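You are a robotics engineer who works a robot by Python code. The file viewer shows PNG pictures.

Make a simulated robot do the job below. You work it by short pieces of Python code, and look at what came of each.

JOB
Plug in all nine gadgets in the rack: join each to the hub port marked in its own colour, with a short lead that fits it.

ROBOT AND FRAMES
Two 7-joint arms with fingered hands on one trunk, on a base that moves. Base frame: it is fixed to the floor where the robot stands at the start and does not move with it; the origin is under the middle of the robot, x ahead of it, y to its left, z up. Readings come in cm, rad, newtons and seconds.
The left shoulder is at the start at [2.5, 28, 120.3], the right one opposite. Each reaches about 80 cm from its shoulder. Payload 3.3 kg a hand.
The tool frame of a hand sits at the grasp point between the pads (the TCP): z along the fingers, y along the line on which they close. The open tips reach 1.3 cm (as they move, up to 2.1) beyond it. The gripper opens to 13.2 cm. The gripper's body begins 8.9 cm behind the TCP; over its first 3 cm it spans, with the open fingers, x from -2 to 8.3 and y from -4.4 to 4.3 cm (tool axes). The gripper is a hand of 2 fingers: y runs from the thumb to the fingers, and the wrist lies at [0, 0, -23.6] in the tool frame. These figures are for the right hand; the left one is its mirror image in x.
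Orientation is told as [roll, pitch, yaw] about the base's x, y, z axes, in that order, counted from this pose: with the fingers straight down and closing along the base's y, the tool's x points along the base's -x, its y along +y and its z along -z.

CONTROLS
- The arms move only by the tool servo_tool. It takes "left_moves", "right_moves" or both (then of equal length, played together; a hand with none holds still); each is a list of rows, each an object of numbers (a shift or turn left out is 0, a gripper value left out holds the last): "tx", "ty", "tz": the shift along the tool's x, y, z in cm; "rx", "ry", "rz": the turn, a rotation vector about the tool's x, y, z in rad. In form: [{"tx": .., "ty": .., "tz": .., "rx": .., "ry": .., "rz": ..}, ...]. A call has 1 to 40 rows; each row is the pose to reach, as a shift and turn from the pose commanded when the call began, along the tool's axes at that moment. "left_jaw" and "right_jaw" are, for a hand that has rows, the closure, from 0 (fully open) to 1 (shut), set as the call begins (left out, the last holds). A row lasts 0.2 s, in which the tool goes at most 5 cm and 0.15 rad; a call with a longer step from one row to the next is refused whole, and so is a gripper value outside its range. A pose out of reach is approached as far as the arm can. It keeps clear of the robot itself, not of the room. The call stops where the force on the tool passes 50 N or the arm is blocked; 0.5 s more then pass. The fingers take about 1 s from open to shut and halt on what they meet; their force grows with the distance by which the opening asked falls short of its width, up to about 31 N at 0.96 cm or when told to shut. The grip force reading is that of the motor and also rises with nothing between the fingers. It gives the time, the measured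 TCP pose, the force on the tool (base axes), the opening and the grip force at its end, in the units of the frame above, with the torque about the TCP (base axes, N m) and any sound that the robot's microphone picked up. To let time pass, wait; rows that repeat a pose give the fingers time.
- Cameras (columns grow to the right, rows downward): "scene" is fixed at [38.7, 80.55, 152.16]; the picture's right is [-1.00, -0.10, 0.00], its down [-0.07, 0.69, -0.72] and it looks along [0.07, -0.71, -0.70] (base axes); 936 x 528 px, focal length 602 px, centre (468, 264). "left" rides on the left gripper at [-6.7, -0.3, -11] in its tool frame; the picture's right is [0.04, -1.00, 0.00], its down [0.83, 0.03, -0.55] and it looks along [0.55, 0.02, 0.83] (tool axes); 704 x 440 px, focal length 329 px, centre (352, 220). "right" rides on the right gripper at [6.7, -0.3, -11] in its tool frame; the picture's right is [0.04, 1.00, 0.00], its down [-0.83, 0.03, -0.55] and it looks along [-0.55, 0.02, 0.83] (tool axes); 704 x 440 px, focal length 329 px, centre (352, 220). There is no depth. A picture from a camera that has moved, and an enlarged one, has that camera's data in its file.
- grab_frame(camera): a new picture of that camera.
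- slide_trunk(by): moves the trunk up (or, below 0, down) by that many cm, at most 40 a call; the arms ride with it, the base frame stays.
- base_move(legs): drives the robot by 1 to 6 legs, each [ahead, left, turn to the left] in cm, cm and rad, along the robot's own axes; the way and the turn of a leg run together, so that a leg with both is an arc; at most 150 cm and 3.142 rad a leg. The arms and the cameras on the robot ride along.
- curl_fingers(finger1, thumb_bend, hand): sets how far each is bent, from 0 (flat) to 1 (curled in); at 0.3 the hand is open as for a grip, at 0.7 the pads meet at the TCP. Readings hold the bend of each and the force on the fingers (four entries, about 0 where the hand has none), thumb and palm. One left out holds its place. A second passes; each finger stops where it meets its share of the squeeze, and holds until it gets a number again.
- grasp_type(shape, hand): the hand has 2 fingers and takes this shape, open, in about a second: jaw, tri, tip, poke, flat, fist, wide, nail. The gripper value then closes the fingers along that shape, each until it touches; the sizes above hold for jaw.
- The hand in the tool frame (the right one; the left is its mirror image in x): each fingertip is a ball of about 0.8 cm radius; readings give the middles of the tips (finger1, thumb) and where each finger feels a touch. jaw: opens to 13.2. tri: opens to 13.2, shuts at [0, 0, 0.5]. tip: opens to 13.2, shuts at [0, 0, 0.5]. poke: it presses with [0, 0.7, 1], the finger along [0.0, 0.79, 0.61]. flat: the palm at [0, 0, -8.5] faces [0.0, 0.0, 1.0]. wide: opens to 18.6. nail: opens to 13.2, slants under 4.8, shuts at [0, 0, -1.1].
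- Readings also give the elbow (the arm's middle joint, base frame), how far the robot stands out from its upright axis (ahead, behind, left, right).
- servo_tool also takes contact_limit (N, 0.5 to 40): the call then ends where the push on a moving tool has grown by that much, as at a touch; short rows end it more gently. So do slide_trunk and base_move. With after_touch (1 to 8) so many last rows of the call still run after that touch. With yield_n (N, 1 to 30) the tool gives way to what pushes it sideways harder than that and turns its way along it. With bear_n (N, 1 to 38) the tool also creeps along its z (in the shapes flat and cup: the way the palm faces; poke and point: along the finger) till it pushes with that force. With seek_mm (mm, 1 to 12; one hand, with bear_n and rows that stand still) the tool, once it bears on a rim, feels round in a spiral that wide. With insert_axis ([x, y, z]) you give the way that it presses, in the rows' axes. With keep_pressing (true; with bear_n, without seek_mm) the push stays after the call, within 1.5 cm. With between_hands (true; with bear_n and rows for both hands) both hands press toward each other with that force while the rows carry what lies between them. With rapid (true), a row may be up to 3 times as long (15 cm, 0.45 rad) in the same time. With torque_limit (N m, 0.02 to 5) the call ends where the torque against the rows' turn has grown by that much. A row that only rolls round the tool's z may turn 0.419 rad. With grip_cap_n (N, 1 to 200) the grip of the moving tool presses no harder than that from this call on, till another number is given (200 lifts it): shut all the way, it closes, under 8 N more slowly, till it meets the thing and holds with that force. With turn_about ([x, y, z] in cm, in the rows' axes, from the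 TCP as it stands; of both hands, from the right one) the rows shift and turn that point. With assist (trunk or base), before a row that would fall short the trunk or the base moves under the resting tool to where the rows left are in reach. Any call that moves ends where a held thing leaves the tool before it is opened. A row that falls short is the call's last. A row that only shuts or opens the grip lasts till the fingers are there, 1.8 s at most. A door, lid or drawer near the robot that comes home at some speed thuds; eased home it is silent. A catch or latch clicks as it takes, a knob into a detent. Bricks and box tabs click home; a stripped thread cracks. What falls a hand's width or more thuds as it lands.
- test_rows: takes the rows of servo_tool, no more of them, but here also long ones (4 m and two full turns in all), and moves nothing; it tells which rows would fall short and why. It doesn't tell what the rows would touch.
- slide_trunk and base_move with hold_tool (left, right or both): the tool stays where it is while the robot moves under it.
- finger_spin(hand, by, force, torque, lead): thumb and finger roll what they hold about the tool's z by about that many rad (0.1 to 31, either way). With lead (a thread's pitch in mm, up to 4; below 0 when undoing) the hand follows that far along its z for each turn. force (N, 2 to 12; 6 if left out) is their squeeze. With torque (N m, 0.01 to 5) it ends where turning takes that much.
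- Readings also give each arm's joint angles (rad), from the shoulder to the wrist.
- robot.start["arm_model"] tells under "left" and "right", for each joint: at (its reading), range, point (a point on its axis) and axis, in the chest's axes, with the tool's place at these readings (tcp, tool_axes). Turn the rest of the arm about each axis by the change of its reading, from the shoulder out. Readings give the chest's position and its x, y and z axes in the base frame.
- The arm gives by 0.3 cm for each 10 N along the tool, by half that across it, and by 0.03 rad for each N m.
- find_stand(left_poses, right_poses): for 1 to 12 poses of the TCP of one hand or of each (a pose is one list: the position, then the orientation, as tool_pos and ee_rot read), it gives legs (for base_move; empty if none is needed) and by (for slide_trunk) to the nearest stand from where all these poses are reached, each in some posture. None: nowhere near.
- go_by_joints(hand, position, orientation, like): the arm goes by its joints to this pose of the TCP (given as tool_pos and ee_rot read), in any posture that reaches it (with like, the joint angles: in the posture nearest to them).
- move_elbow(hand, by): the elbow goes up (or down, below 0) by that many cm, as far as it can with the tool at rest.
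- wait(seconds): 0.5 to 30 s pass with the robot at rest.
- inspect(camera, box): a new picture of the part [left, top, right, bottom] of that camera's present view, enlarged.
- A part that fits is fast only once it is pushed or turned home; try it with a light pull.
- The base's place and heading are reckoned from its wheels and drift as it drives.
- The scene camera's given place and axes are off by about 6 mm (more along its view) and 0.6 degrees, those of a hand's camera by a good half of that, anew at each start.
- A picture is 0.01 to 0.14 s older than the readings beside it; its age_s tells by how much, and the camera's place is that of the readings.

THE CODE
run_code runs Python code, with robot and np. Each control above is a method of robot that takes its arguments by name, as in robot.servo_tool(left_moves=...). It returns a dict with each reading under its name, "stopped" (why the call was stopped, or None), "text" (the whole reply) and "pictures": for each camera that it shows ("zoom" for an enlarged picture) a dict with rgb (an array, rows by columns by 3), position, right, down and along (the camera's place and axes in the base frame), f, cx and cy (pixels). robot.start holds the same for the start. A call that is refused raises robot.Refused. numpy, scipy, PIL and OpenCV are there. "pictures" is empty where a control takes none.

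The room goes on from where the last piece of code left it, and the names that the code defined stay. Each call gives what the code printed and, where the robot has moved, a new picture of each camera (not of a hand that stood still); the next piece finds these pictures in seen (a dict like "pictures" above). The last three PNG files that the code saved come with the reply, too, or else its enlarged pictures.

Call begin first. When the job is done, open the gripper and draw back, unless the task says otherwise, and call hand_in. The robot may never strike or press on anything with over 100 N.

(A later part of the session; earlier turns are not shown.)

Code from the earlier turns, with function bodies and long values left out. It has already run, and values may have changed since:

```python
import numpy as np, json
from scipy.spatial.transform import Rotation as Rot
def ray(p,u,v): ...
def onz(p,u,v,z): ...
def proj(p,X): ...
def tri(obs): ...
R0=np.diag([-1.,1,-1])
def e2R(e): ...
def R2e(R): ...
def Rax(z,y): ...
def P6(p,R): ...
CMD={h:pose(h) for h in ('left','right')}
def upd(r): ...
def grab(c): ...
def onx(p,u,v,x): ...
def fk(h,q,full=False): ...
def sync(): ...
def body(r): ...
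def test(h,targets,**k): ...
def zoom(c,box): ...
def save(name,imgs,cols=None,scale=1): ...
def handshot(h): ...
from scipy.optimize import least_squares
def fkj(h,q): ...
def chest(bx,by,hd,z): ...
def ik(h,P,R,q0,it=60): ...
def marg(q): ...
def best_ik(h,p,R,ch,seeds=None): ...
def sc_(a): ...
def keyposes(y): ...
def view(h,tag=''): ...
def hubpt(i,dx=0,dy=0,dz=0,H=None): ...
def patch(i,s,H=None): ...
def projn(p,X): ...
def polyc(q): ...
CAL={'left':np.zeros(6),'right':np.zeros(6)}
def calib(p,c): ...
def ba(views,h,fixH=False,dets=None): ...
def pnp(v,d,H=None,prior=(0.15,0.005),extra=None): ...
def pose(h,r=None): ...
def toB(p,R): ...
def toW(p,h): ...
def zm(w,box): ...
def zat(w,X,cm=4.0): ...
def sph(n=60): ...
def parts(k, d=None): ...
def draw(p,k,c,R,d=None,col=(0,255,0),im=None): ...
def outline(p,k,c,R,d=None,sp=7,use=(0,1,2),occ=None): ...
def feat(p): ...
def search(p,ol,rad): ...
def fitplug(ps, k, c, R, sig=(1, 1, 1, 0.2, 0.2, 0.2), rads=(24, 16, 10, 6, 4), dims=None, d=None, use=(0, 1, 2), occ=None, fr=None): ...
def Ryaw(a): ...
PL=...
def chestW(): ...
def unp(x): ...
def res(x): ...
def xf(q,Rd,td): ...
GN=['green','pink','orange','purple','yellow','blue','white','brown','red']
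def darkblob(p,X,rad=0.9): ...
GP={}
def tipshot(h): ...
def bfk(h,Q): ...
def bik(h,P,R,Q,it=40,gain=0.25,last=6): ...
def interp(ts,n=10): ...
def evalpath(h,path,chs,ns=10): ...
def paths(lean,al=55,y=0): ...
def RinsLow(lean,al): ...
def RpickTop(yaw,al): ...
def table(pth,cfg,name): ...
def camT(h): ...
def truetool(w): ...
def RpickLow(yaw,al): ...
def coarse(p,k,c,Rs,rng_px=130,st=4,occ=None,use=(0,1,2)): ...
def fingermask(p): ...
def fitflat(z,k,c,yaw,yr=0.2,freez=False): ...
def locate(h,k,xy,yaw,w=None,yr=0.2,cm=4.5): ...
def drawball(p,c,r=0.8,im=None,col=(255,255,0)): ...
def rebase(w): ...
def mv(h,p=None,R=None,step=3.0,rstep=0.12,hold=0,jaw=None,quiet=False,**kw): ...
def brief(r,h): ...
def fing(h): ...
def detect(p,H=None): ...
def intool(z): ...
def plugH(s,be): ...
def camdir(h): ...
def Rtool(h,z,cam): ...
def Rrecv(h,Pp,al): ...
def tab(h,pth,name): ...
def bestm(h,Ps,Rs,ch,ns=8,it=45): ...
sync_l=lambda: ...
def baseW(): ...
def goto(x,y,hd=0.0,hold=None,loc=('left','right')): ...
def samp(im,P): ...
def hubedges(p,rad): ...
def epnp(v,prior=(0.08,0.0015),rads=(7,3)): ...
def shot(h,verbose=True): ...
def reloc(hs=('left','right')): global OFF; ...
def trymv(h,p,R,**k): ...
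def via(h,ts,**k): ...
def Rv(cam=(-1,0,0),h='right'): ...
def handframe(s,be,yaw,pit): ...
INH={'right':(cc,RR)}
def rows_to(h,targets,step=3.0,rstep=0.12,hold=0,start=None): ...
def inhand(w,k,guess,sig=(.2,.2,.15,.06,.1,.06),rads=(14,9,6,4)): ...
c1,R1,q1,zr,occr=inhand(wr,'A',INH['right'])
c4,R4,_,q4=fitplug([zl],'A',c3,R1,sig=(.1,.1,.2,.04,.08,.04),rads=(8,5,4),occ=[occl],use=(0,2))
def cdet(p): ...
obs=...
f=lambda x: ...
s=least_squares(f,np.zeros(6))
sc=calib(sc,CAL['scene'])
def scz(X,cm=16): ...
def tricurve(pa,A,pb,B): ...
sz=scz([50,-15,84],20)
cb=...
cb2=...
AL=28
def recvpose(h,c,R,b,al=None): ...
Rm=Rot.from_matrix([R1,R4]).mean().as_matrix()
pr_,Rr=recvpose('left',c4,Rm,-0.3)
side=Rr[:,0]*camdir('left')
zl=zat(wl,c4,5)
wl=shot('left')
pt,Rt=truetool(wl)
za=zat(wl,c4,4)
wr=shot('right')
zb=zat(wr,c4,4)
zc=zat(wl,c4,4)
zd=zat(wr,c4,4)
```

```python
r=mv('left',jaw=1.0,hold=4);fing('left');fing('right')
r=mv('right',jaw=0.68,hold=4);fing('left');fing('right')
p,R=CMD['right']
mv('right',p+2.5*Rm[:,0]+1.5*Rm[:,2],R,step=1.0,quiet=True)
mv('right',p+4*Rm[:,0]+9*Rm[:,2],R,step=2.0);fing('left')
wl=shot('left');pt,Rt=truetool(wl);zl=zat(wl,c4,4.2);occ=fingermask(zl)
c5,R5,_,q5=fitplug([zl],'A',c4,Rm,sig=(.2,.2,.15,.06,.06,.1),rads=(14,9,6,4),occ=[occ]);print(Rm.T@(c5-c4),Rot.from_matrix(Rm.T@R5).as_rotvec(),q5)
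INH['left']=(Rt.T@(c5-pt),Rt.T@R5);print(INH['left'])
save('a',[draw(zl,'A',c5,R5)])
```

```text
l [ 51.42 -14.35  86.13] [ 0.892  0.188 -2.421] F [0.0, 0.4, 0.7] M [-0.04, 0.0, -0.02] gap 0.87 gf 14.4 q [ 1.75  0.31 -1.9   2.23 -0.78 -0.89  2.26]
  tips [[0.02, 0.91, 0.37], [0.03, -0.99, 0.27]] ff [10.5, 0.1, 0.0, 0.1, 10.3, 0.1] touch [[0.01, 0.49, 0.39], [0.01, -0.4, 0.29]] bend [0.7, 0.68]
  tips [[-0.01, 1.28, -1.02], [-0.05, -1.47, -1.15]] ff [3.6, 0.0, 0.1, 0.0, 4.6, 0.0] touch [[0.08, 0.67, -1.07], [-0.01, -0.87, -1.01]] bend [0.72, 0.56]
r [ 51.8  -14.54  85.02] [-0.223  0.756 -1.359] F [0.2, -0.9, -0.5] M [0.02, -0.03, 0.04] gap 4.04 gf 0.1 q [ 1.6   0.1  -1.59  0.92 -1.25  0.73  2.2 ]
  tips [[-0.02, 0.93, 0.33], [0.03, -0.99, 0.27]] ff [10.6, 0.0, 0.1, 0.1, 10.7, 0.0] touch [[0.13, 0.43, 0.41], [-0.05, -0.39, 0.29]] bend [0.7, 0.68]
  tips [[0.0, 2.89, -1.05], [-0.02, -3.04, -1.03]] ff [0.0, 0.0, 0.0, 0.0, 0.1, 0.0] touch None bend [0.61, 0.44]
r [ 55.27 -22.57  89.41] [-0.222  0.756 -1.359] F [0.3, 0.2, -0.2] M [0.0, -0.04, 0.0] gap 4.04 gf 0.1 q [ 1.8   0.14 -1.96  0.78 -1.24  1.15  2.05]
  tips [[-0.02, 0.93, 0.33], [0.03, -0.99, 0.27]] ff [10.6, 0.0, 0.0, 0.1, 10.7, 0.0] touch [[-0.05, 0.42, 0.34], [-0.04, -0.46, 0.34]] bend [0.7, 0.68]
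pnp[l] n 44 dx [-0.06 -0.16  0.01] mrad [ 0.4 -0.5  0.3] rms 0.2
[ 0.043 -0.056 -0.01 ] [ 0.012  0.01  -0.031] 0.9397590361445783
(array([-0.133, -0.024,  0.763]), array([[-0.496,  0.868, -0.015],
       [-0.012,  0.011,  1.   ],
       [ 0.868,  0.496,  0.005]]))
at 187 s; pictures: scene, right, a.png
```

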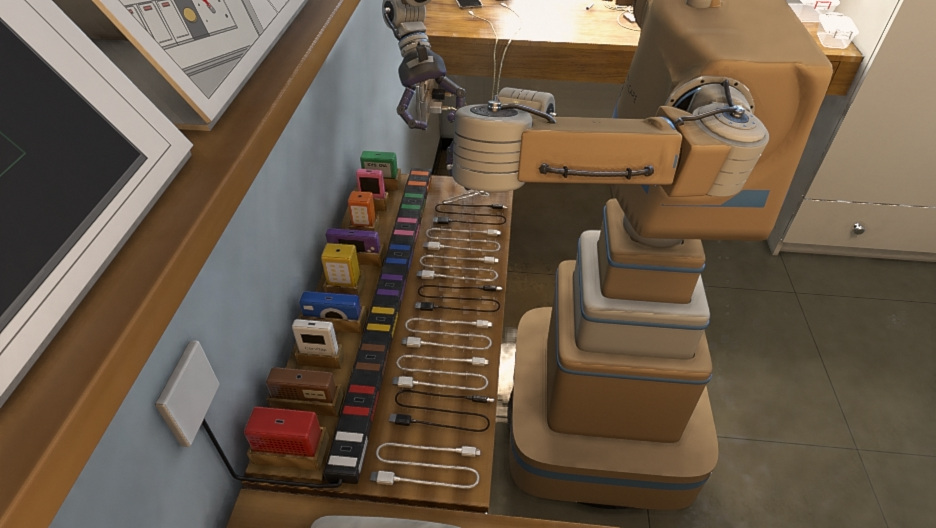

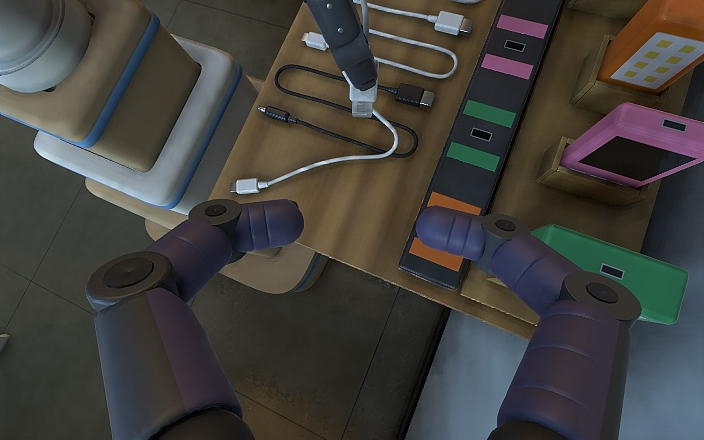

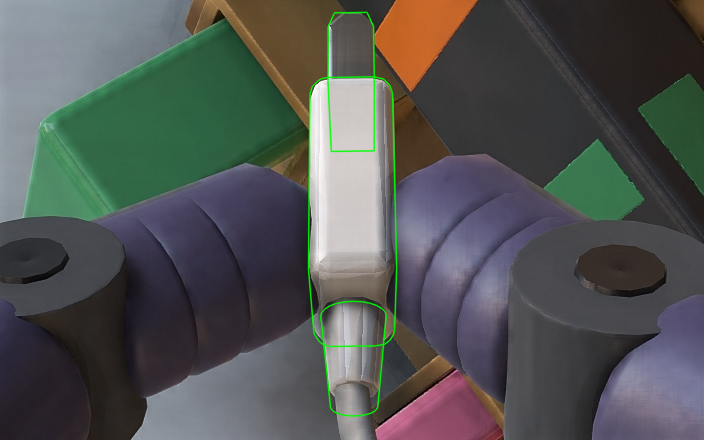

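```python
def fit2(k,c,R,ws,sig=(.2,.2,.2,.06,.06,.08),cm=4.2,co=30):
    zs=[zat(w,c,cm) for w in ws];oc=[fingermask(z) for z in zs]
    # per-view coarse shift -> start point
    A=np.eye(3)*0.02;b=A@c
    for z,o in zip(zs,oc):
        uv,_,s_=coarse(z,k,c,[R],co,2,occ=o);o_,d=ray(z,*uv);M=np.eye(3)-np.outer(d,d);A=A+M;b=b+M@o_
    c0=np.linalg.solve(A,b)
    cc,RR,_,q=fitplug(zs,k,c0,R,sig=sig,rads=(12,8,5,4),occ=oc)
    print('fit2 d',(R.T@(cc-c)).round(3),'rot',Rot.from_matrix(R.T@RR).as_rotvec().round(3),'q',round(q,2))
    return cc,RR,[draw(z,k,cc,RR) for z in zs]
wr=shot('right')
c6,R6,ims=fit2('A',c5,R5,[wl,wr]);rebase(wl);pt,Rt=truetool(wl);INH['left']=(Rt.T@(c6-pt),Rt.T@R6)
def plugdown(h):
    ct,Rp=INH[h];R=CMD[h][1]@Rp;sg=np.sign(R[0,1]);w=np.array([sg,0,0.]);p=np.array([0,0,-1.]);return np.column_stack([p,w,np.cross(p,w)])
def toolfor(h,k,tip,Pd=None):
    ct,Rp=INH[h];Pd=plugdown(h) if Pd is None else Pd;R=Pd@Rp.T;c=np.array(tip)-Pd[:,0]*(PL[k]['L']/2+PL[k]['l']);return c-R@ct,R
port=hubpt(1)
p1,R1=toolfor('left','A',port+[-2,0,4.0]);p2,R2=toolfor('left','A',port+[0,0,1.2])
via('left',[(p1,R1),(p2,R2)],step=1.5,rstep=0.1,hold=1);fing('left')
save('a',ims)
```

```text
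pnp[r] n 107 dx [-0.04 -0.03 -0.03] mrad [ 0.8 -0.  -1.1] rms 0.11
fit2 d [ 0.069  0.065 -0.   ] rot [-0.002  0.     0.029] q 0.98
rebase [-0.046 -0.064 -0.013] [-0.002 -0.001 -0.001]
l [ 59.22 -12.13  82.52] [ 0.01   0.483 -3.126] F [-0.1, 1.0, -0.1] M [0.04, -0.01, 0.02] gap 0.87 gf 14.3 q [ 1.96 -0.17 -2.06  1.5  -1.1  -0.12  1.69]
  tips [[-0.02, 0.93, 0.33], [0.03, -0.99, 0.27]] ff [10.6, 0.0, 0.0, 0.0, 10.5, 0.0] touch [[0.08, 0.41, 0.38], [-0.01, -0.43, 0.32]] bend [0.7, 0.68]
at 191 s; pictures: scene, left, a.png
```

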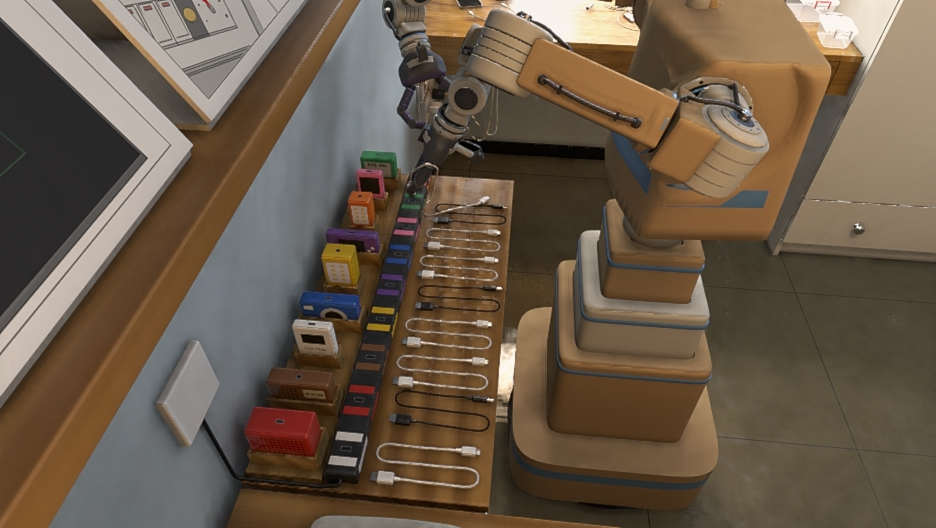

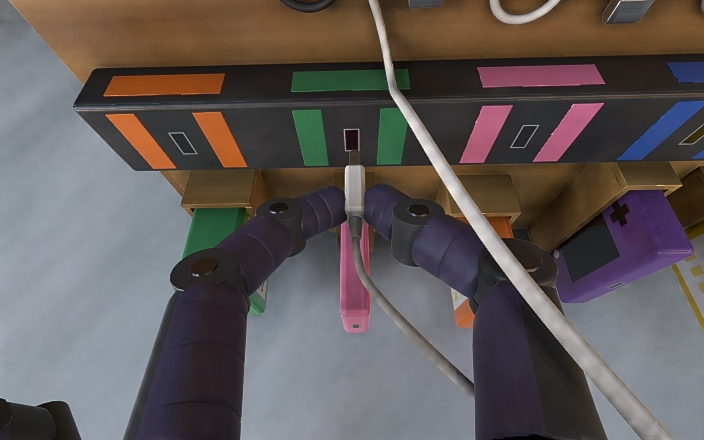

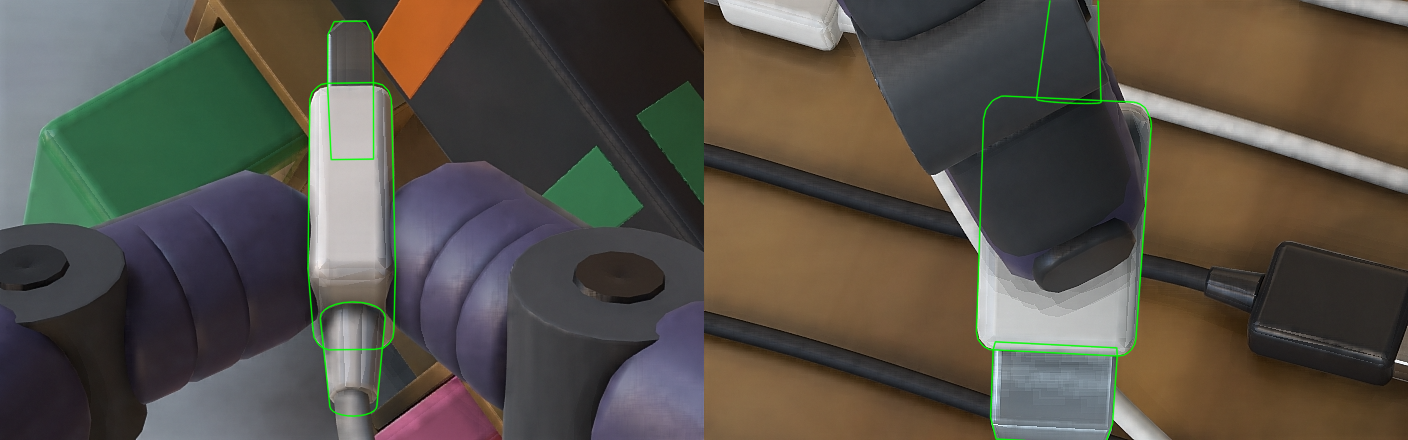

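```python
def measure(h,k,port,others=True,cm=4.2):
    w=shot(h);ws=[w]+([shot('left' if h=='right' else 'right')] if others else [])
    pt,Rt=truetool(w);ct,Rp=INH[h];c=pt+Rt@ct;R=Rt@Rp
    cc,RR,ims=fit2(k,c,R,ws,sig=(.1,.1,.1,.03,.03,.05),co=12,cm=cm)
    CMD[h]=(pt,Rt);INH[h]=(Rt.T@(cc-pt),Rt.T@RR)
    tip=cc+RR[:,0]*(PL[k]['L']/2+PL[k]['l']);print('tip-port',(tip-port).round(3),'axis',RR[:,0].round(3),'w',RR[:,1].round(3))
    return tip,ims
tip,ims=measure('left','A',port)
p2,R2=toolfor('left','A',port+[0,0,0.3]);mv('left',p2,R2,step=0.4,hold=2)
tip,ims2=measure('left','A',port)
save('a',ims+ims2,2,0.85)
```

```text
pnp[l] n 132 dx [-0.1  -0.06  0.04] mrad [ 0.7 -0.4  1.2] rms 0.16
pnp[r] n 60 dx [-0.06 -0.05 -0.21] mrad [ 0.5 -0.1  0. ] rms 0.11
fit2 d [0.002 0.012 0.009] rot [ 0.01  -0.002 -0.005] q 0.99
tip-port [-0.058  0.128  1.093] axis [-0.012  0.001 -1.   ] w [ 1.    -0.011 -0.012]
l [ 59.25 -12.35  81.78] [ 0.01   0.493 -3.119] F [-0.2, -0.2, 0.6] M [-0.03, 0.0, 0.02] gap 0.87 gf 13.9 q [ 1.94 -0.18 -2.06  1.48 -1.1  -0.14  1.7 ]
pnp[l] n 121 dx [-0.15  0.04 -0.05] mrad [ 0.2 -0.5  1.9] rms 0.19
pnp[r] n 63 dx [-0.05 -0.06 -0.23] mrad [ 0.2 -0.3 -0.1] rms 0.12
fit2 d [-0.003  0.003 -0.006] rot [-0.006 -0.003  0.   ] q 1.0
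tip-port [-0.038 -0.128  0.362] axis [-0.004 -0.001 -1.   ] w [ 1.     0.003 -0.004]
at 192 s; pictures: scene, left, a.png
```

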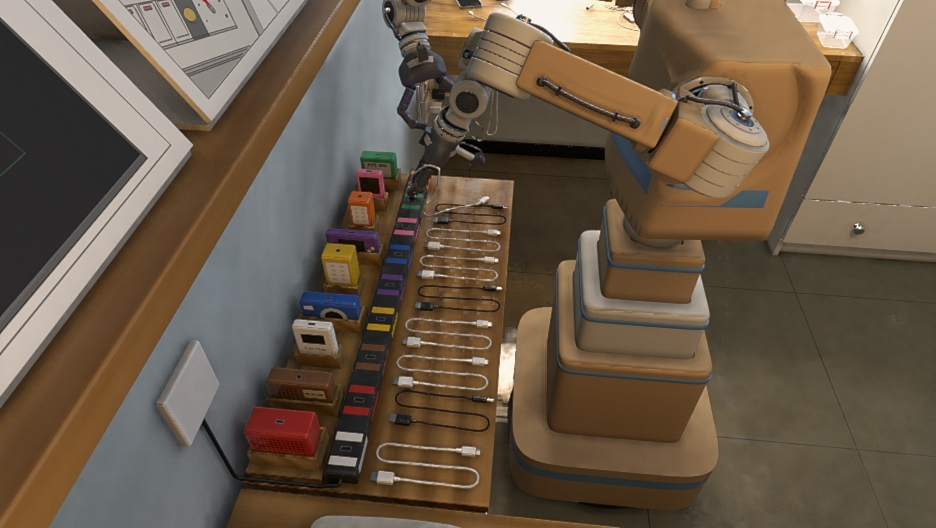

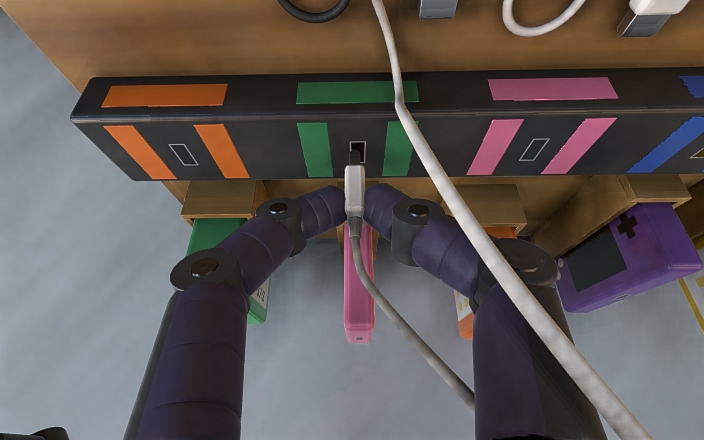

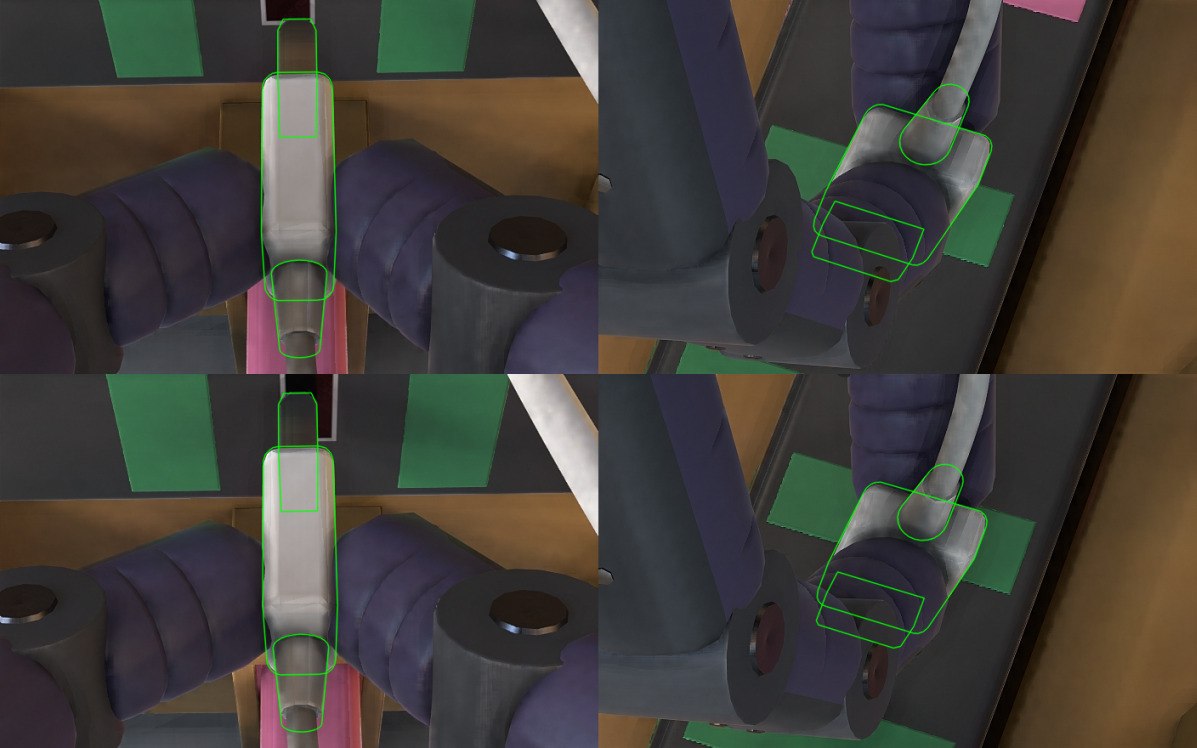

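```python
def tipnow(h,k,port,verbose=False):
    w=shot(h,verbose);pt,Rt=truetool(w);ct,Rp=INH[h];tip=pt+Rt@(ct+Rp[:,0]*(PL[k]['L']/2+PL[k]['l']))
    print('tip-port',(tip-port).round(3),'axis',(Rt@Rp[:,0]).round(3),'n',w['n']);return tip,w
def nudge(h,d,**k): return mv(h,CMD[h][0]+np.array(d),CMD[h][1],**{'step':0.3,'hold':1,'quiet':True,**k})
for it in range(4):
    e=port+[0,0,0.25]-tip
    if np.abs(e[:2]).max()<0.035:break
    nudge('left',e);tip,w=tipnow('left','A',port)
save('a',[zat(w,port+[0,0,0.5],3)])
```

```text
tip-port [-0.005  0.032  0.174] axis [-0.004 -0.001 -1.   ] n 120
at 193 s; pictures: scene, a.png
```

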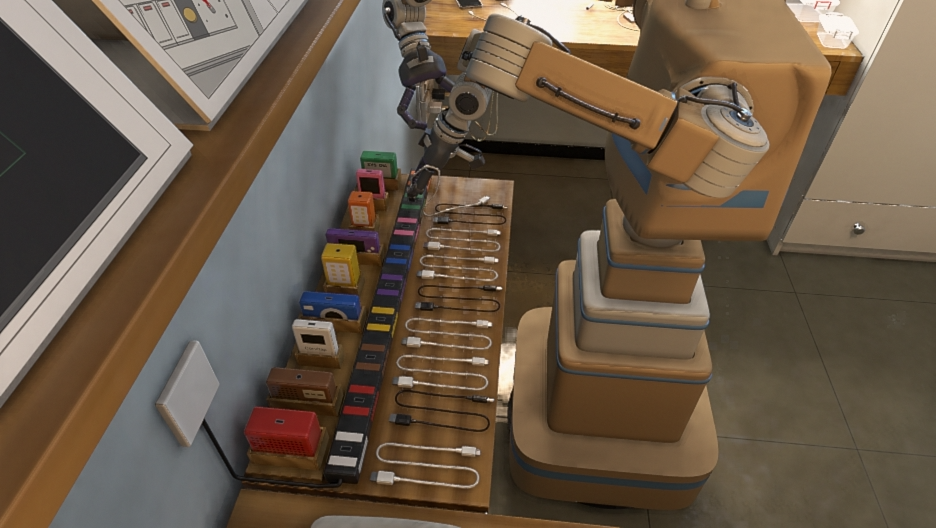

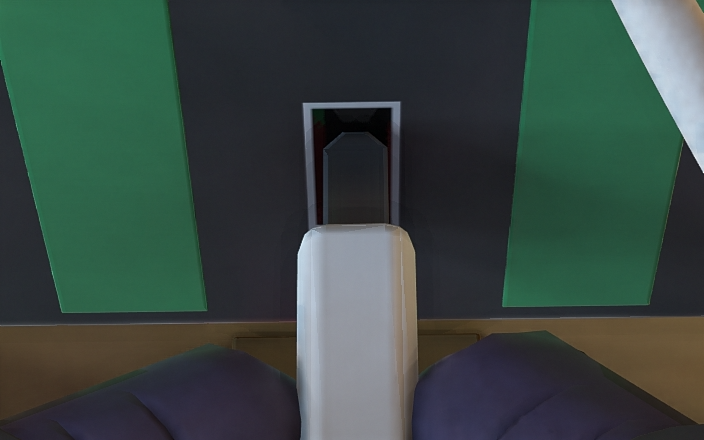

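```python
r=nudge('left',[0,0,-1.1],step=0.1,hold=0,contact_limit=4,quiet=False);fing('left')
r=upd(robot.wait(seconds=0.6));print(r['left_wrist_force'],r['left_moment'])
tip,w=tipnow('left','A',port)
zz=zat(w,port+[0,0,0.8],3.5);pt,Rt=truetool(w);save('a',[draw(zz,'A',pt+Rt@INH['left'][0],Rt@INH['left'][1])])
```

```text
!! ["left joints allow a turn about the tool's z of: [1.047, -1.571]", 'trunk travel left (down, up): [-38.6, 37.5]', "stopped in row 7 (left hand): the force on the tool changed by as much as was asked; the commanded pose now lies on the row's line, as far along as the tool got"]
l [ 59.31 -12.19  81.3 ] [ 0.011  0.493 -3.119] F [-0.4, 0.3, 1.1] M [0.02, -0.01, 0.01] gap 0.9 gf 27.9 q [ 1.93 -0.18 -2.07  1.48 -1.09 -0.15  1.69]
  tips [[0.03, 0.9, 0.39], [-0.05, -0.91, 0.34]] ff [23.7, 0.1, 0.1, 0.0, 23.4, 0.0] touch [[0.06, 0.51, 0.38], [-0.01, -0.3, 0.33]] bend [0.7, 0.68]
[-0.1, -0.1, 1.6] [-0.04, 0.02, 0.0]
tip-port [ 0.049  0.042 -0.124] axis [-0.004 -0.001 -1.   ] n 121
at 195 s; pictures: scene, a.png
```

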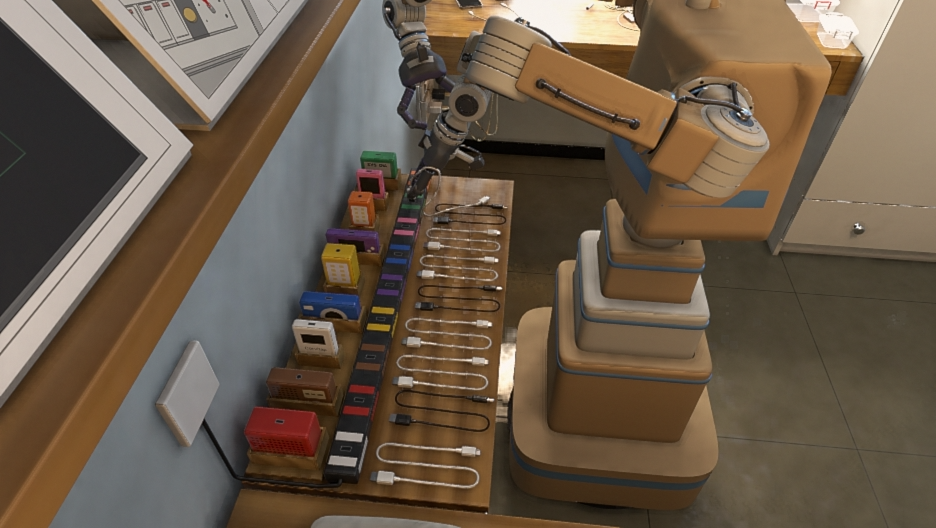

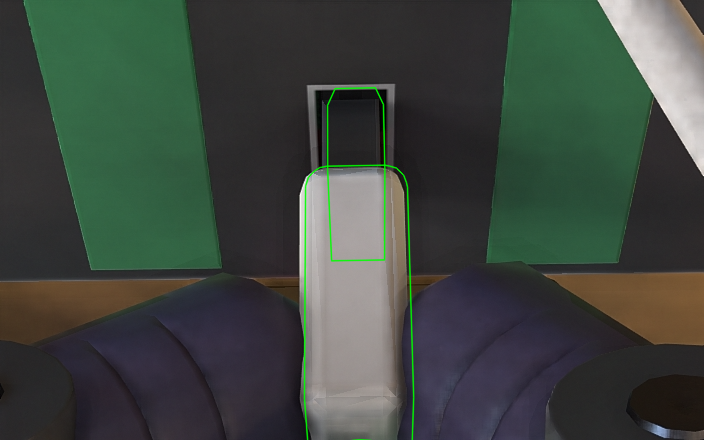

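```python
def msgs(r):
    return [l for l in r['text'].split('\n') if not any(l.startswith(a) for a in ('left_','right_','clock','trunk','robot x','stands','chest','left joints','right joints'))]
r=nudge('left',[0,0,-1.1],step=0.08,hold=0,contact_limit=12,quiet=False);fing('left');print(msgs(r))
r=upd(robot.wait(seconds=0.6));print(r['left_wrist_force'],r['left_moment'])
tip,w=tipnow('left','A',port)
zz=zat(w,port+[0,0,0.8],3.5);pt,Rt=truetool(w);wr=shot('right');save('a',[draw(zz,'A',pt+Rt@INH['left'][0],Rt@INH['left'][1]),draw(zat(wr,port+[0,0,1],4),'A',pt+Rt@INH['left'][0],Rt@INH['left'][1])])
```

```text
!! ["left joints allow a turn about the tool's z of: [1.047, -1.571]", 'trunk travel left (down, up): [-38.6, 37.5]', "stopped in row 14 (left hand): the force on the tool changed by as much as was asked; the commanded pose now lies on the row's line, as far along as the tool got"]
l [ 59.33 -12.21  80.61] [ 0.008  0.497 -3.117] F [-0.3, -0.1, -0.7] M [0.0, 0.03, 0.0] gap 0.76 gf 31.2 q [ 1.92 -0.18 -2.08  1.48 -1.09 -0.17  1.7 ]
  tips [[0.0, 0.85, 0.35], [-0.04, -0.79, 0.28]] ff [29.3, 0.1, 0.0, 0.0, 29.1, 0.0] touch [[0.04, 0.5, 0.44], [0.02, -0.31, 0.31]] bend [0.7, 0.69]
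["stopped in row 14 (left hand): the force on the tool changed by as much as was asked; the commanded pose now lies on the row's line, as far along as the tool got"]
[-1.6, -0.3, 0.6] [0.0, -0.01, 0.01]
tip-port [ 0.063  0.018 -0.624] axis [ 0.004 -0.001 -1.   ] n 106
pnp[r] n 61 dx [-0.06 -0.06 -0.23] mrad [ 0.3 -0.4  0. ] rms 0.12
at 199 s; pictures: scene, left, a.png
```

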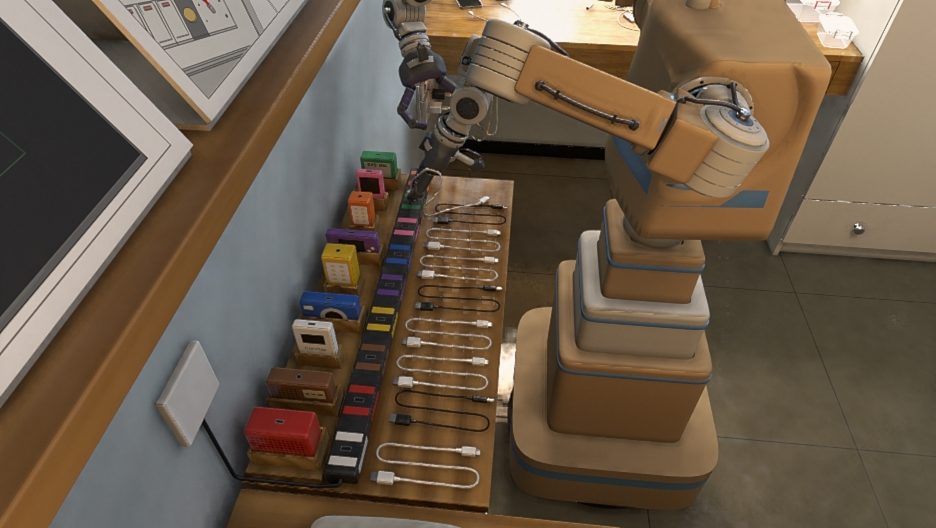

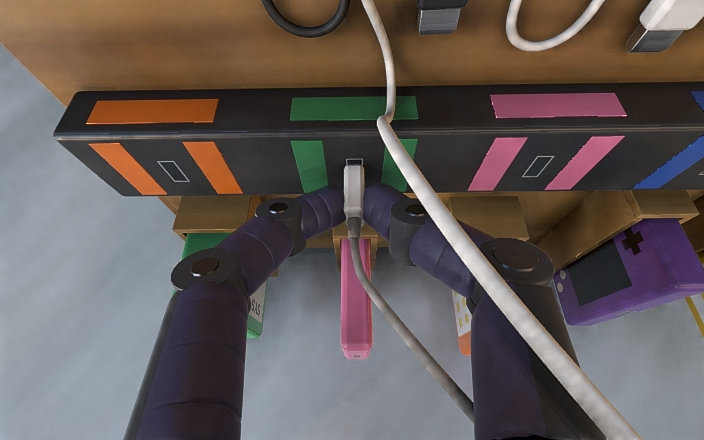

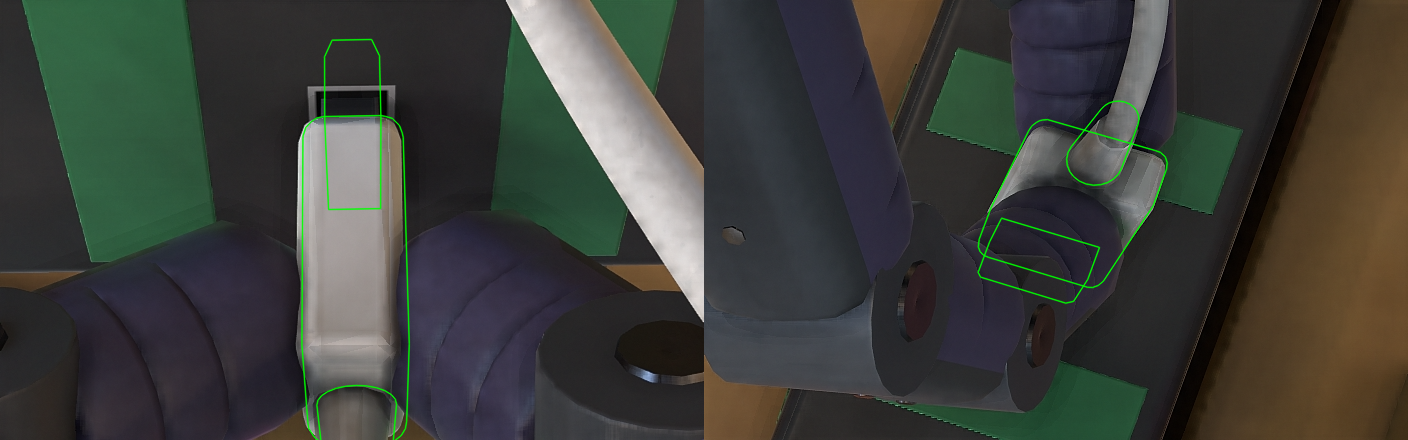

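```python
def depth(h,k,port):
    w=shot(h,False);pt,Rt=truetool(w);ct,Rp=INH[h];z=zat(w,port+[0,0,1.0],4)
    cc,RR,_,q=fitplug([z],k,pt+Rt@ct,Rt@Rp,sig=(.15,.02,.05,.01,.02,.02),rads=(10,6,4),occ=[fingermask(z)],use=(0,2))
    tip=cc+RR[:,0]*(PL[k]['L']/2+PL[k]['l']);return tip-port,(pt+Rt@(ct+Rp[:,0]*(PL[k]['L']/2+PL[k]['l'])))-port,q,draw(z,k,cc,RR)
for i in range(7):
    r=nudge('left',[0,0,-0.13],hold=2);d=depth('left','A',port)
    print(i,r['left_wrist_force'],d[0].round(2),d[1].round(2),round(d[2],2),msgs(r))
    if r['left_wrist_force'][2]>16:break
save('a',[d[3]])
```

```text
0 [0.3, 0.0, 1.8] [ 0.06  0.   -0.64] [ 0.07  0.06 -0.67] 1.0 []
1 [0.1, -0.9, 3.8] [ 0.06  0.   -0.64] [ 0.06  0.03 -0.7 ] 1.0 []
2 [-0.8, -0.3, 6.8] [ 0.06  0.   -0.64] [ 0.06  0.05 -0.72] 1.0 []
!! ["left joints allow a turn about the tool's z of: [0.873, -1.571]", 'trunk travel left (down, up): [-38.6, 37.5]']
3 [0.0, 0.7, 8.3] [ 0.05 -0.   -0.65] [ 0.06  0.04 -0.74] 0.98 []
4 [-1.7, -0.2, 10.6] [ 0.07  0.   -0.76] [ 0.07  0.05 -0.86] 1.0 ['heard: snap']
5 [-1.2, 0.3, 11.2] [ 0.07  0.01 -0.9 ] [ 0.08  0.05 -0.98] 0.98 []
6 [-1.2, 1.1, 12.0] [ 0.07  0.01 -0.9 ] [ 0.08  0.05 -0.99] 0.98 []
at 205 s; pictures: scene, left, a.png
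```

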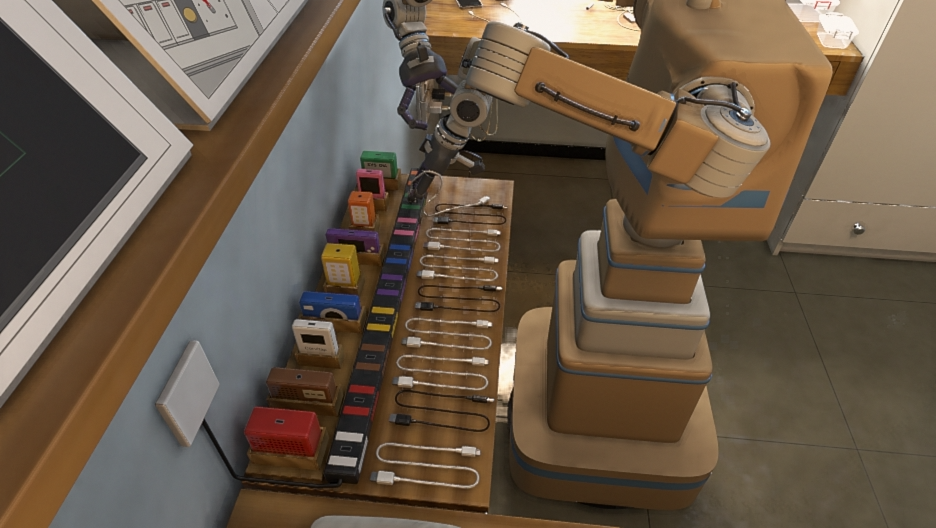

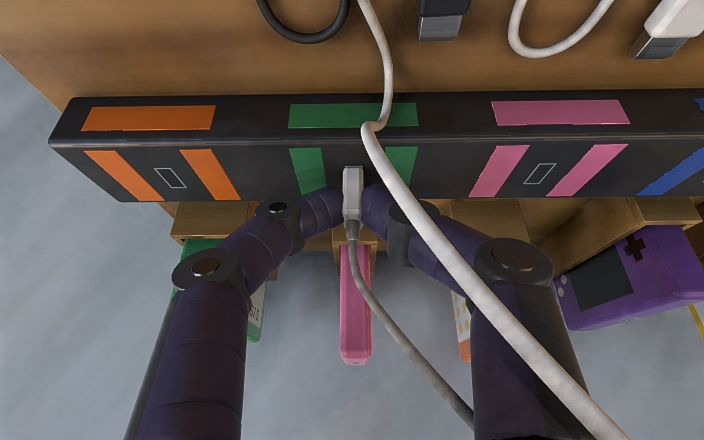

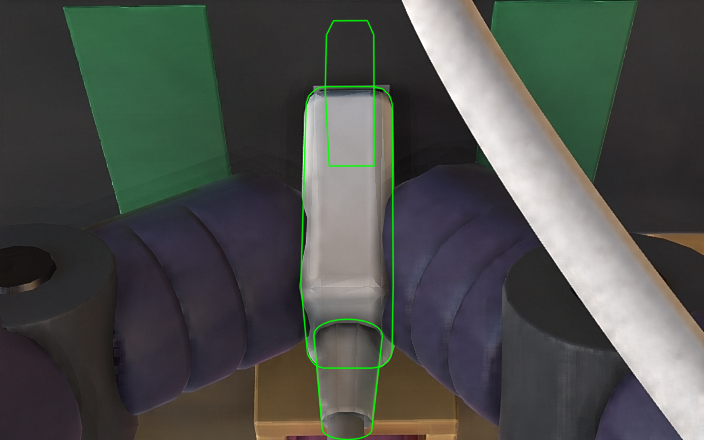

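```python
def mv(h,p=None,R=None,step=3.0,rstep=0.12,hold=0,jaw=None,quiet=False,**kw):
    p=CMD[h][0] if p is None else np.array(p,float); R=CMD[h][1] if R is None else R
    rows=rows_to(h,[(p,R)],step,rstep,hold)
    a={h+'_moves':rows}
    if jaw is not None:a[h+'_jaw']=float(jaw)
    r=upd(robot.servo_tool(**a,**kw))
    pm,Rm=pose(h);m=msgs(r)
    if m:print('  >>',[x[:150] for x in m])
    if r['stopped'] or 'bear_n' in kw or 'out of reach' in r['text']: CMD[h]=(pm,Rm)
    else: CMD[h]=(p,R)
    if not quiet: brief(r,h)
    return r
for i in range(6):
    r=nudge('left',[0,0,0.18],hold=2);print(r['left_wrist_force'])
    if r['left_wrist_force'][2]<-1.5:break
d=depth('left','A',port);print(d[:3])
nudge('left',[0,0,-0.1]);r=mv('left',jaw=0.82,hold=4);sync()
r=mv('left',CMD['left'][0]+[0,0,4],step=0.7,contact_limit=3);a1=grab('left')
r=mv('left',CMD['left'][0]+[0,0,7],step=1.0,contact_limit=3)
save('a',[a1,grab('right'),scz([54,-12,82],22)],3,0.8)
```

```text
[-0.5, 0.2, 9.4]
[-0.8, 0.1, 5.1]
[-0.6, 0.0, 1.9]
[-0.2, 0.4, -1.4]
[0.0, -0.2, -4.4]
(array([ 0.101, -0.001, -0.808]), array([ 0.109,  0.051, -0.707]), np.float64(0.9827586206896551))
l [ 59.21 -12.21  80.83] [ 0.008  0.502 -3.119] F [0.5, 0.3, 0.3] M [0.01, -0.01, 0.0] gap 2.27 gf 0.0 q [ 1.92 -0.18 -2.07  1.48 -1.1  -0.17  1.7 ]
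l [ 59.29 -12.27  84.61] [ 0.01   0.502 -3.119] F [0.6, -0.9, -0.4] M [-0.01, -0.05, -0.01] gap 2.45 gf 0.0 q [ 2.   -0.16 -2.    1.51 -1.15 -0.11  1.69]
l [ 59.29 -12.27  91.84] [ 0.01   0.502 -3.119] F [0.0, 0.0, -1.2] M [-0.02, -0.01, -0.03] gap 2.45 gf 0.0 q [ 2.15 -0.13 -1.92  1.5  -1.22  0.04  1.66]
at 219 s; pictures: scene, left
```

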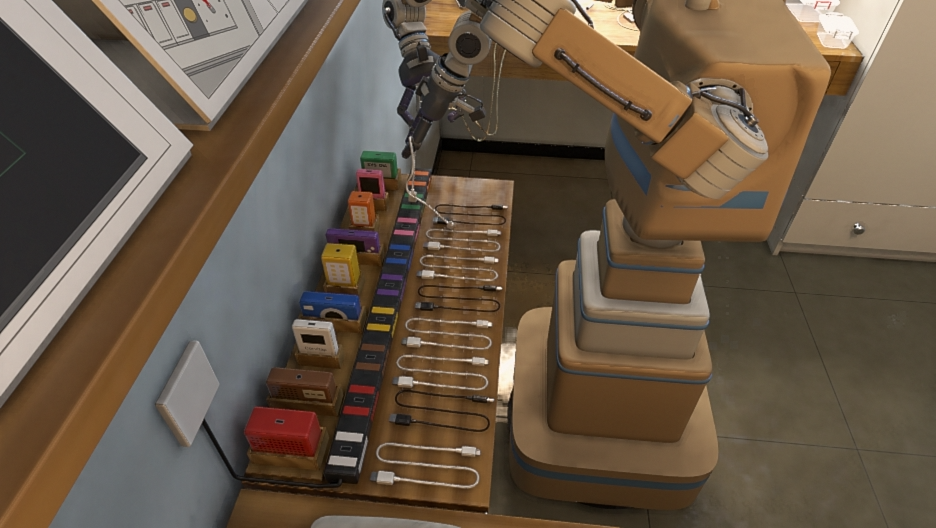

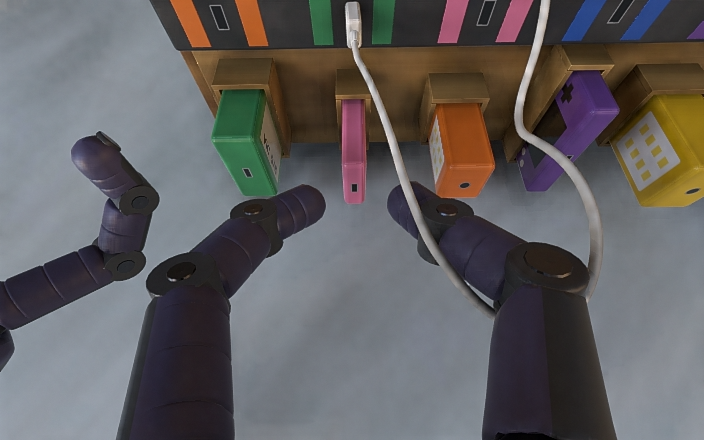

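```python
s1=scz([56,-10,87],24);save('b',[grab('right'),s1],2,0.9)
```

```text
at 220 s; pictures: b.png
```

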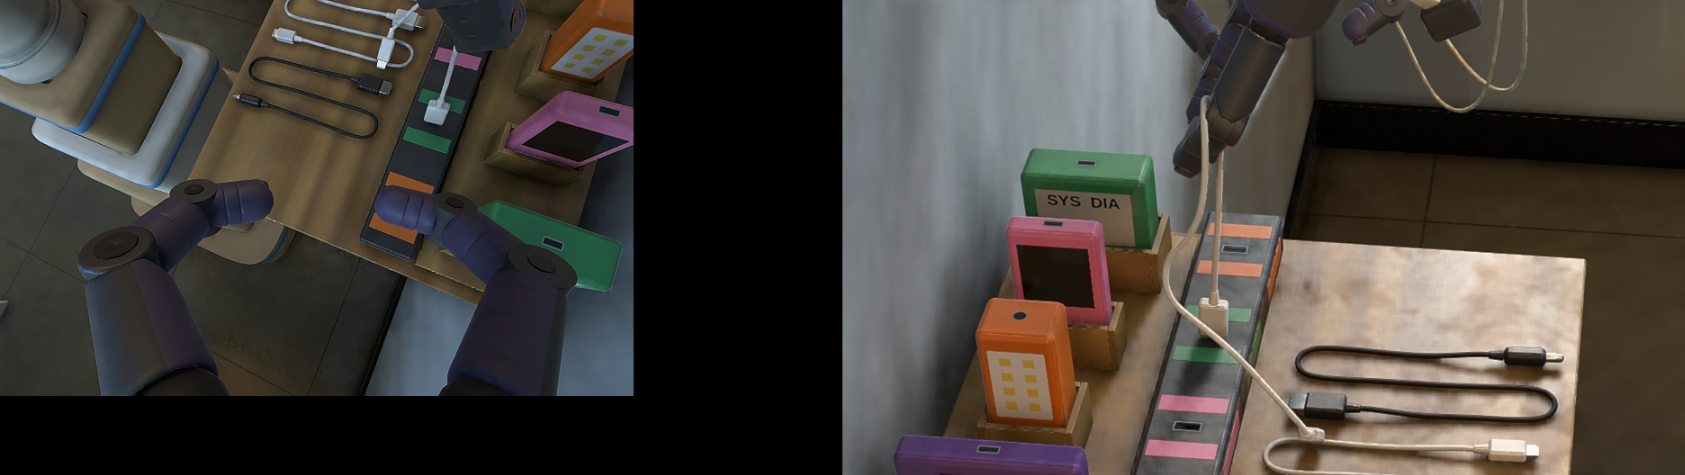

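```python
via('right',[([50,-29,94],e2R([0.2,0.3,-0.9])),([44,-33,96],R0)],quiet=True)
r=mv('left',CMD['left'][0]+[0,0,-1.5],step=0.7,quiet=True)
r=mv('left',jaw=0.3,hold=5);a1=grab('left')
r=mv('left',CMD['left'][0]+[-2,1.0,2],step=0.7,hold=2,contact_limit=3)
save('a',[a1,scz([56,-10,85],24)],2,0.9)
```

```text
l [ 59.4  -12.12  90.29] [ 0.008  0.502 -3.119] F [0.3, 0.3, -0.6] M [-0.02, 0.01, 0.0] gap 9.23 gf 0.1 q [ 2.12 -0.13 -1.94  1.51 -1.21  0.01  1.66]
l [ 57.27 -11.21  92.27] [ 0.008  0.502 -3.119] F [0.0, 0.3, -0.7] M [-0.03, 0.0, -0.02] gap 9.23 gf 0.0 q [ 2.19 -0.09 -1.91  1.63 -1.23  0.04  1.74]
at 229 s; pictures: scene, right, left, a.png
```

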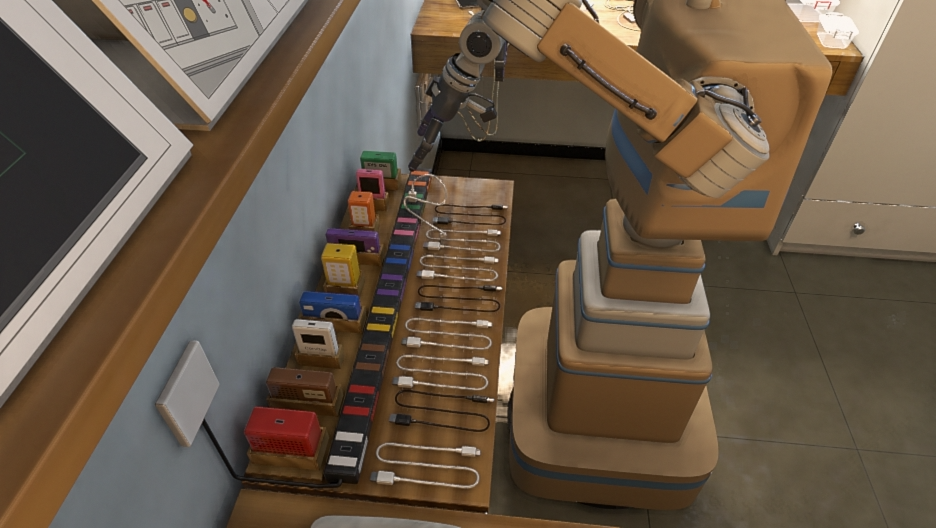

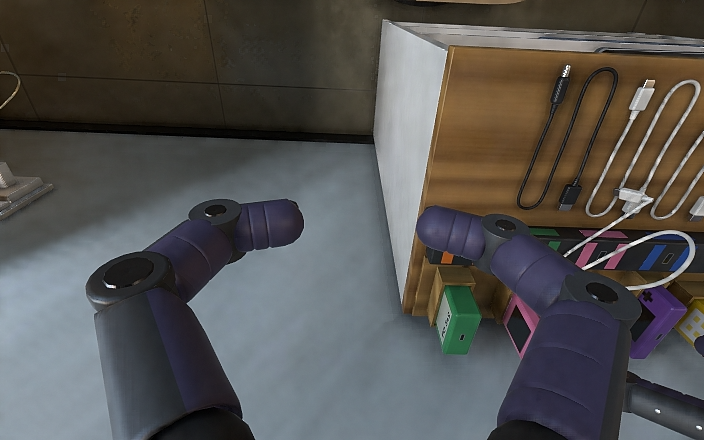

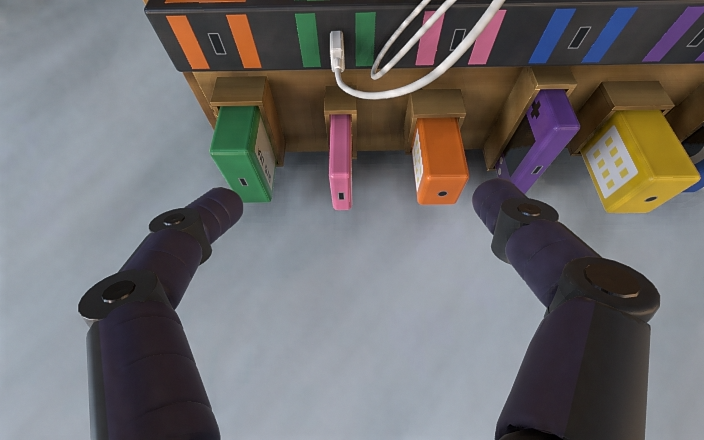

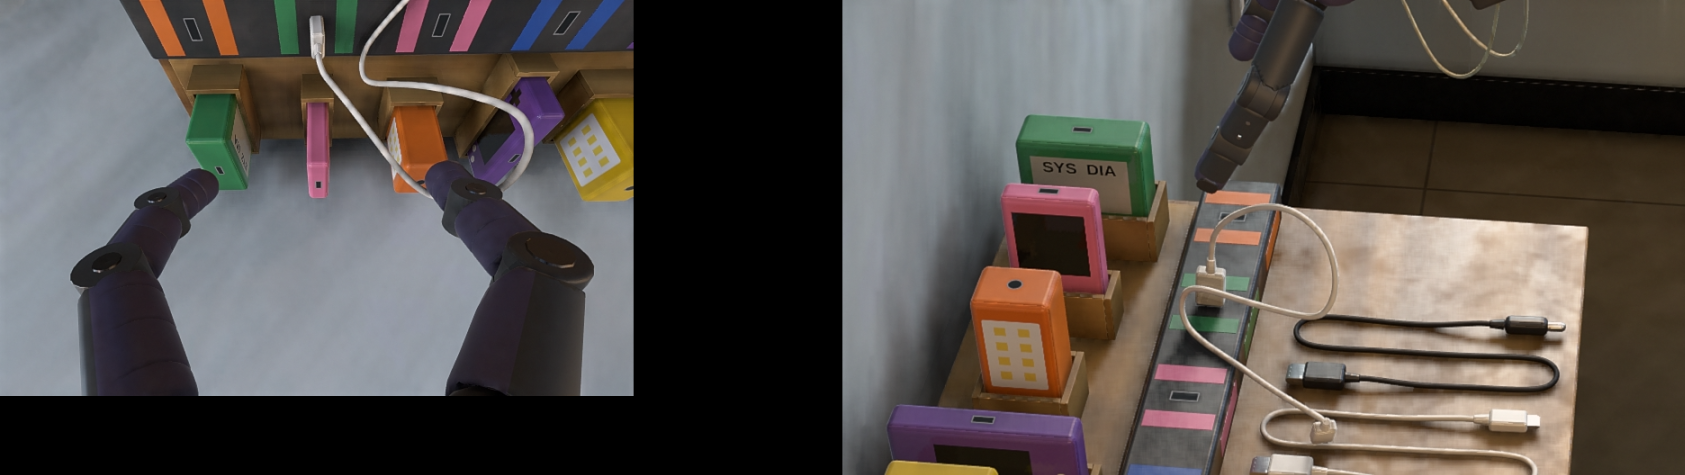

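```python
mv('left',[52,-6,98],CMD['left'][1],quiet=True)
mv('left',[44,2,94],Rv(h='left'),jaw=0.0,hold=2)
mv('right',[44,-22,90],Rot.from_rotvec([0.35,0,0]).as_matrix()@R0,hold=1)
wl=shot('left');wr=shot('right')
X=np.array([53,-2.5,77.5]);zs=[zat(wl,X,6),zat(wr,X,6),scz(X,7),zat(wr,port+[0,0,1],4)];save('a',zs,2,0.9)
```

```text
l [44.09  2.01 94.18] [ 0.001 -0.005 -3.135] F [0.7, 0.2, 0.2] M [0.01, -0.03, 0.0] gap 13.1 gf 0.0 q [ 2.35  0.38 -1.91  2.05 -1.21  0.57  1.66]
r [ 43.96 -21.86  89.89] [0.345 0.001 0.003] F [0.6, 0.6, -0.5] M [0.02, 0.04, 0.02] gap 4.08 gf 0.1 q [ 2.12  0.41 -1.84  2.07 -0.93  0.3   1.77]
pnp[l] n 187 dx [ 0.03 -0.03 -0.06] mrad [ 0.2 -0.2 -0.6] rms 0.23
pnp[r] n 202 dx [-0.1  -0.02 -0.02] mrad [0.3 0.6 0.4] rms 0.21
at 235 s; pictures: scene, right, left, a.png
```

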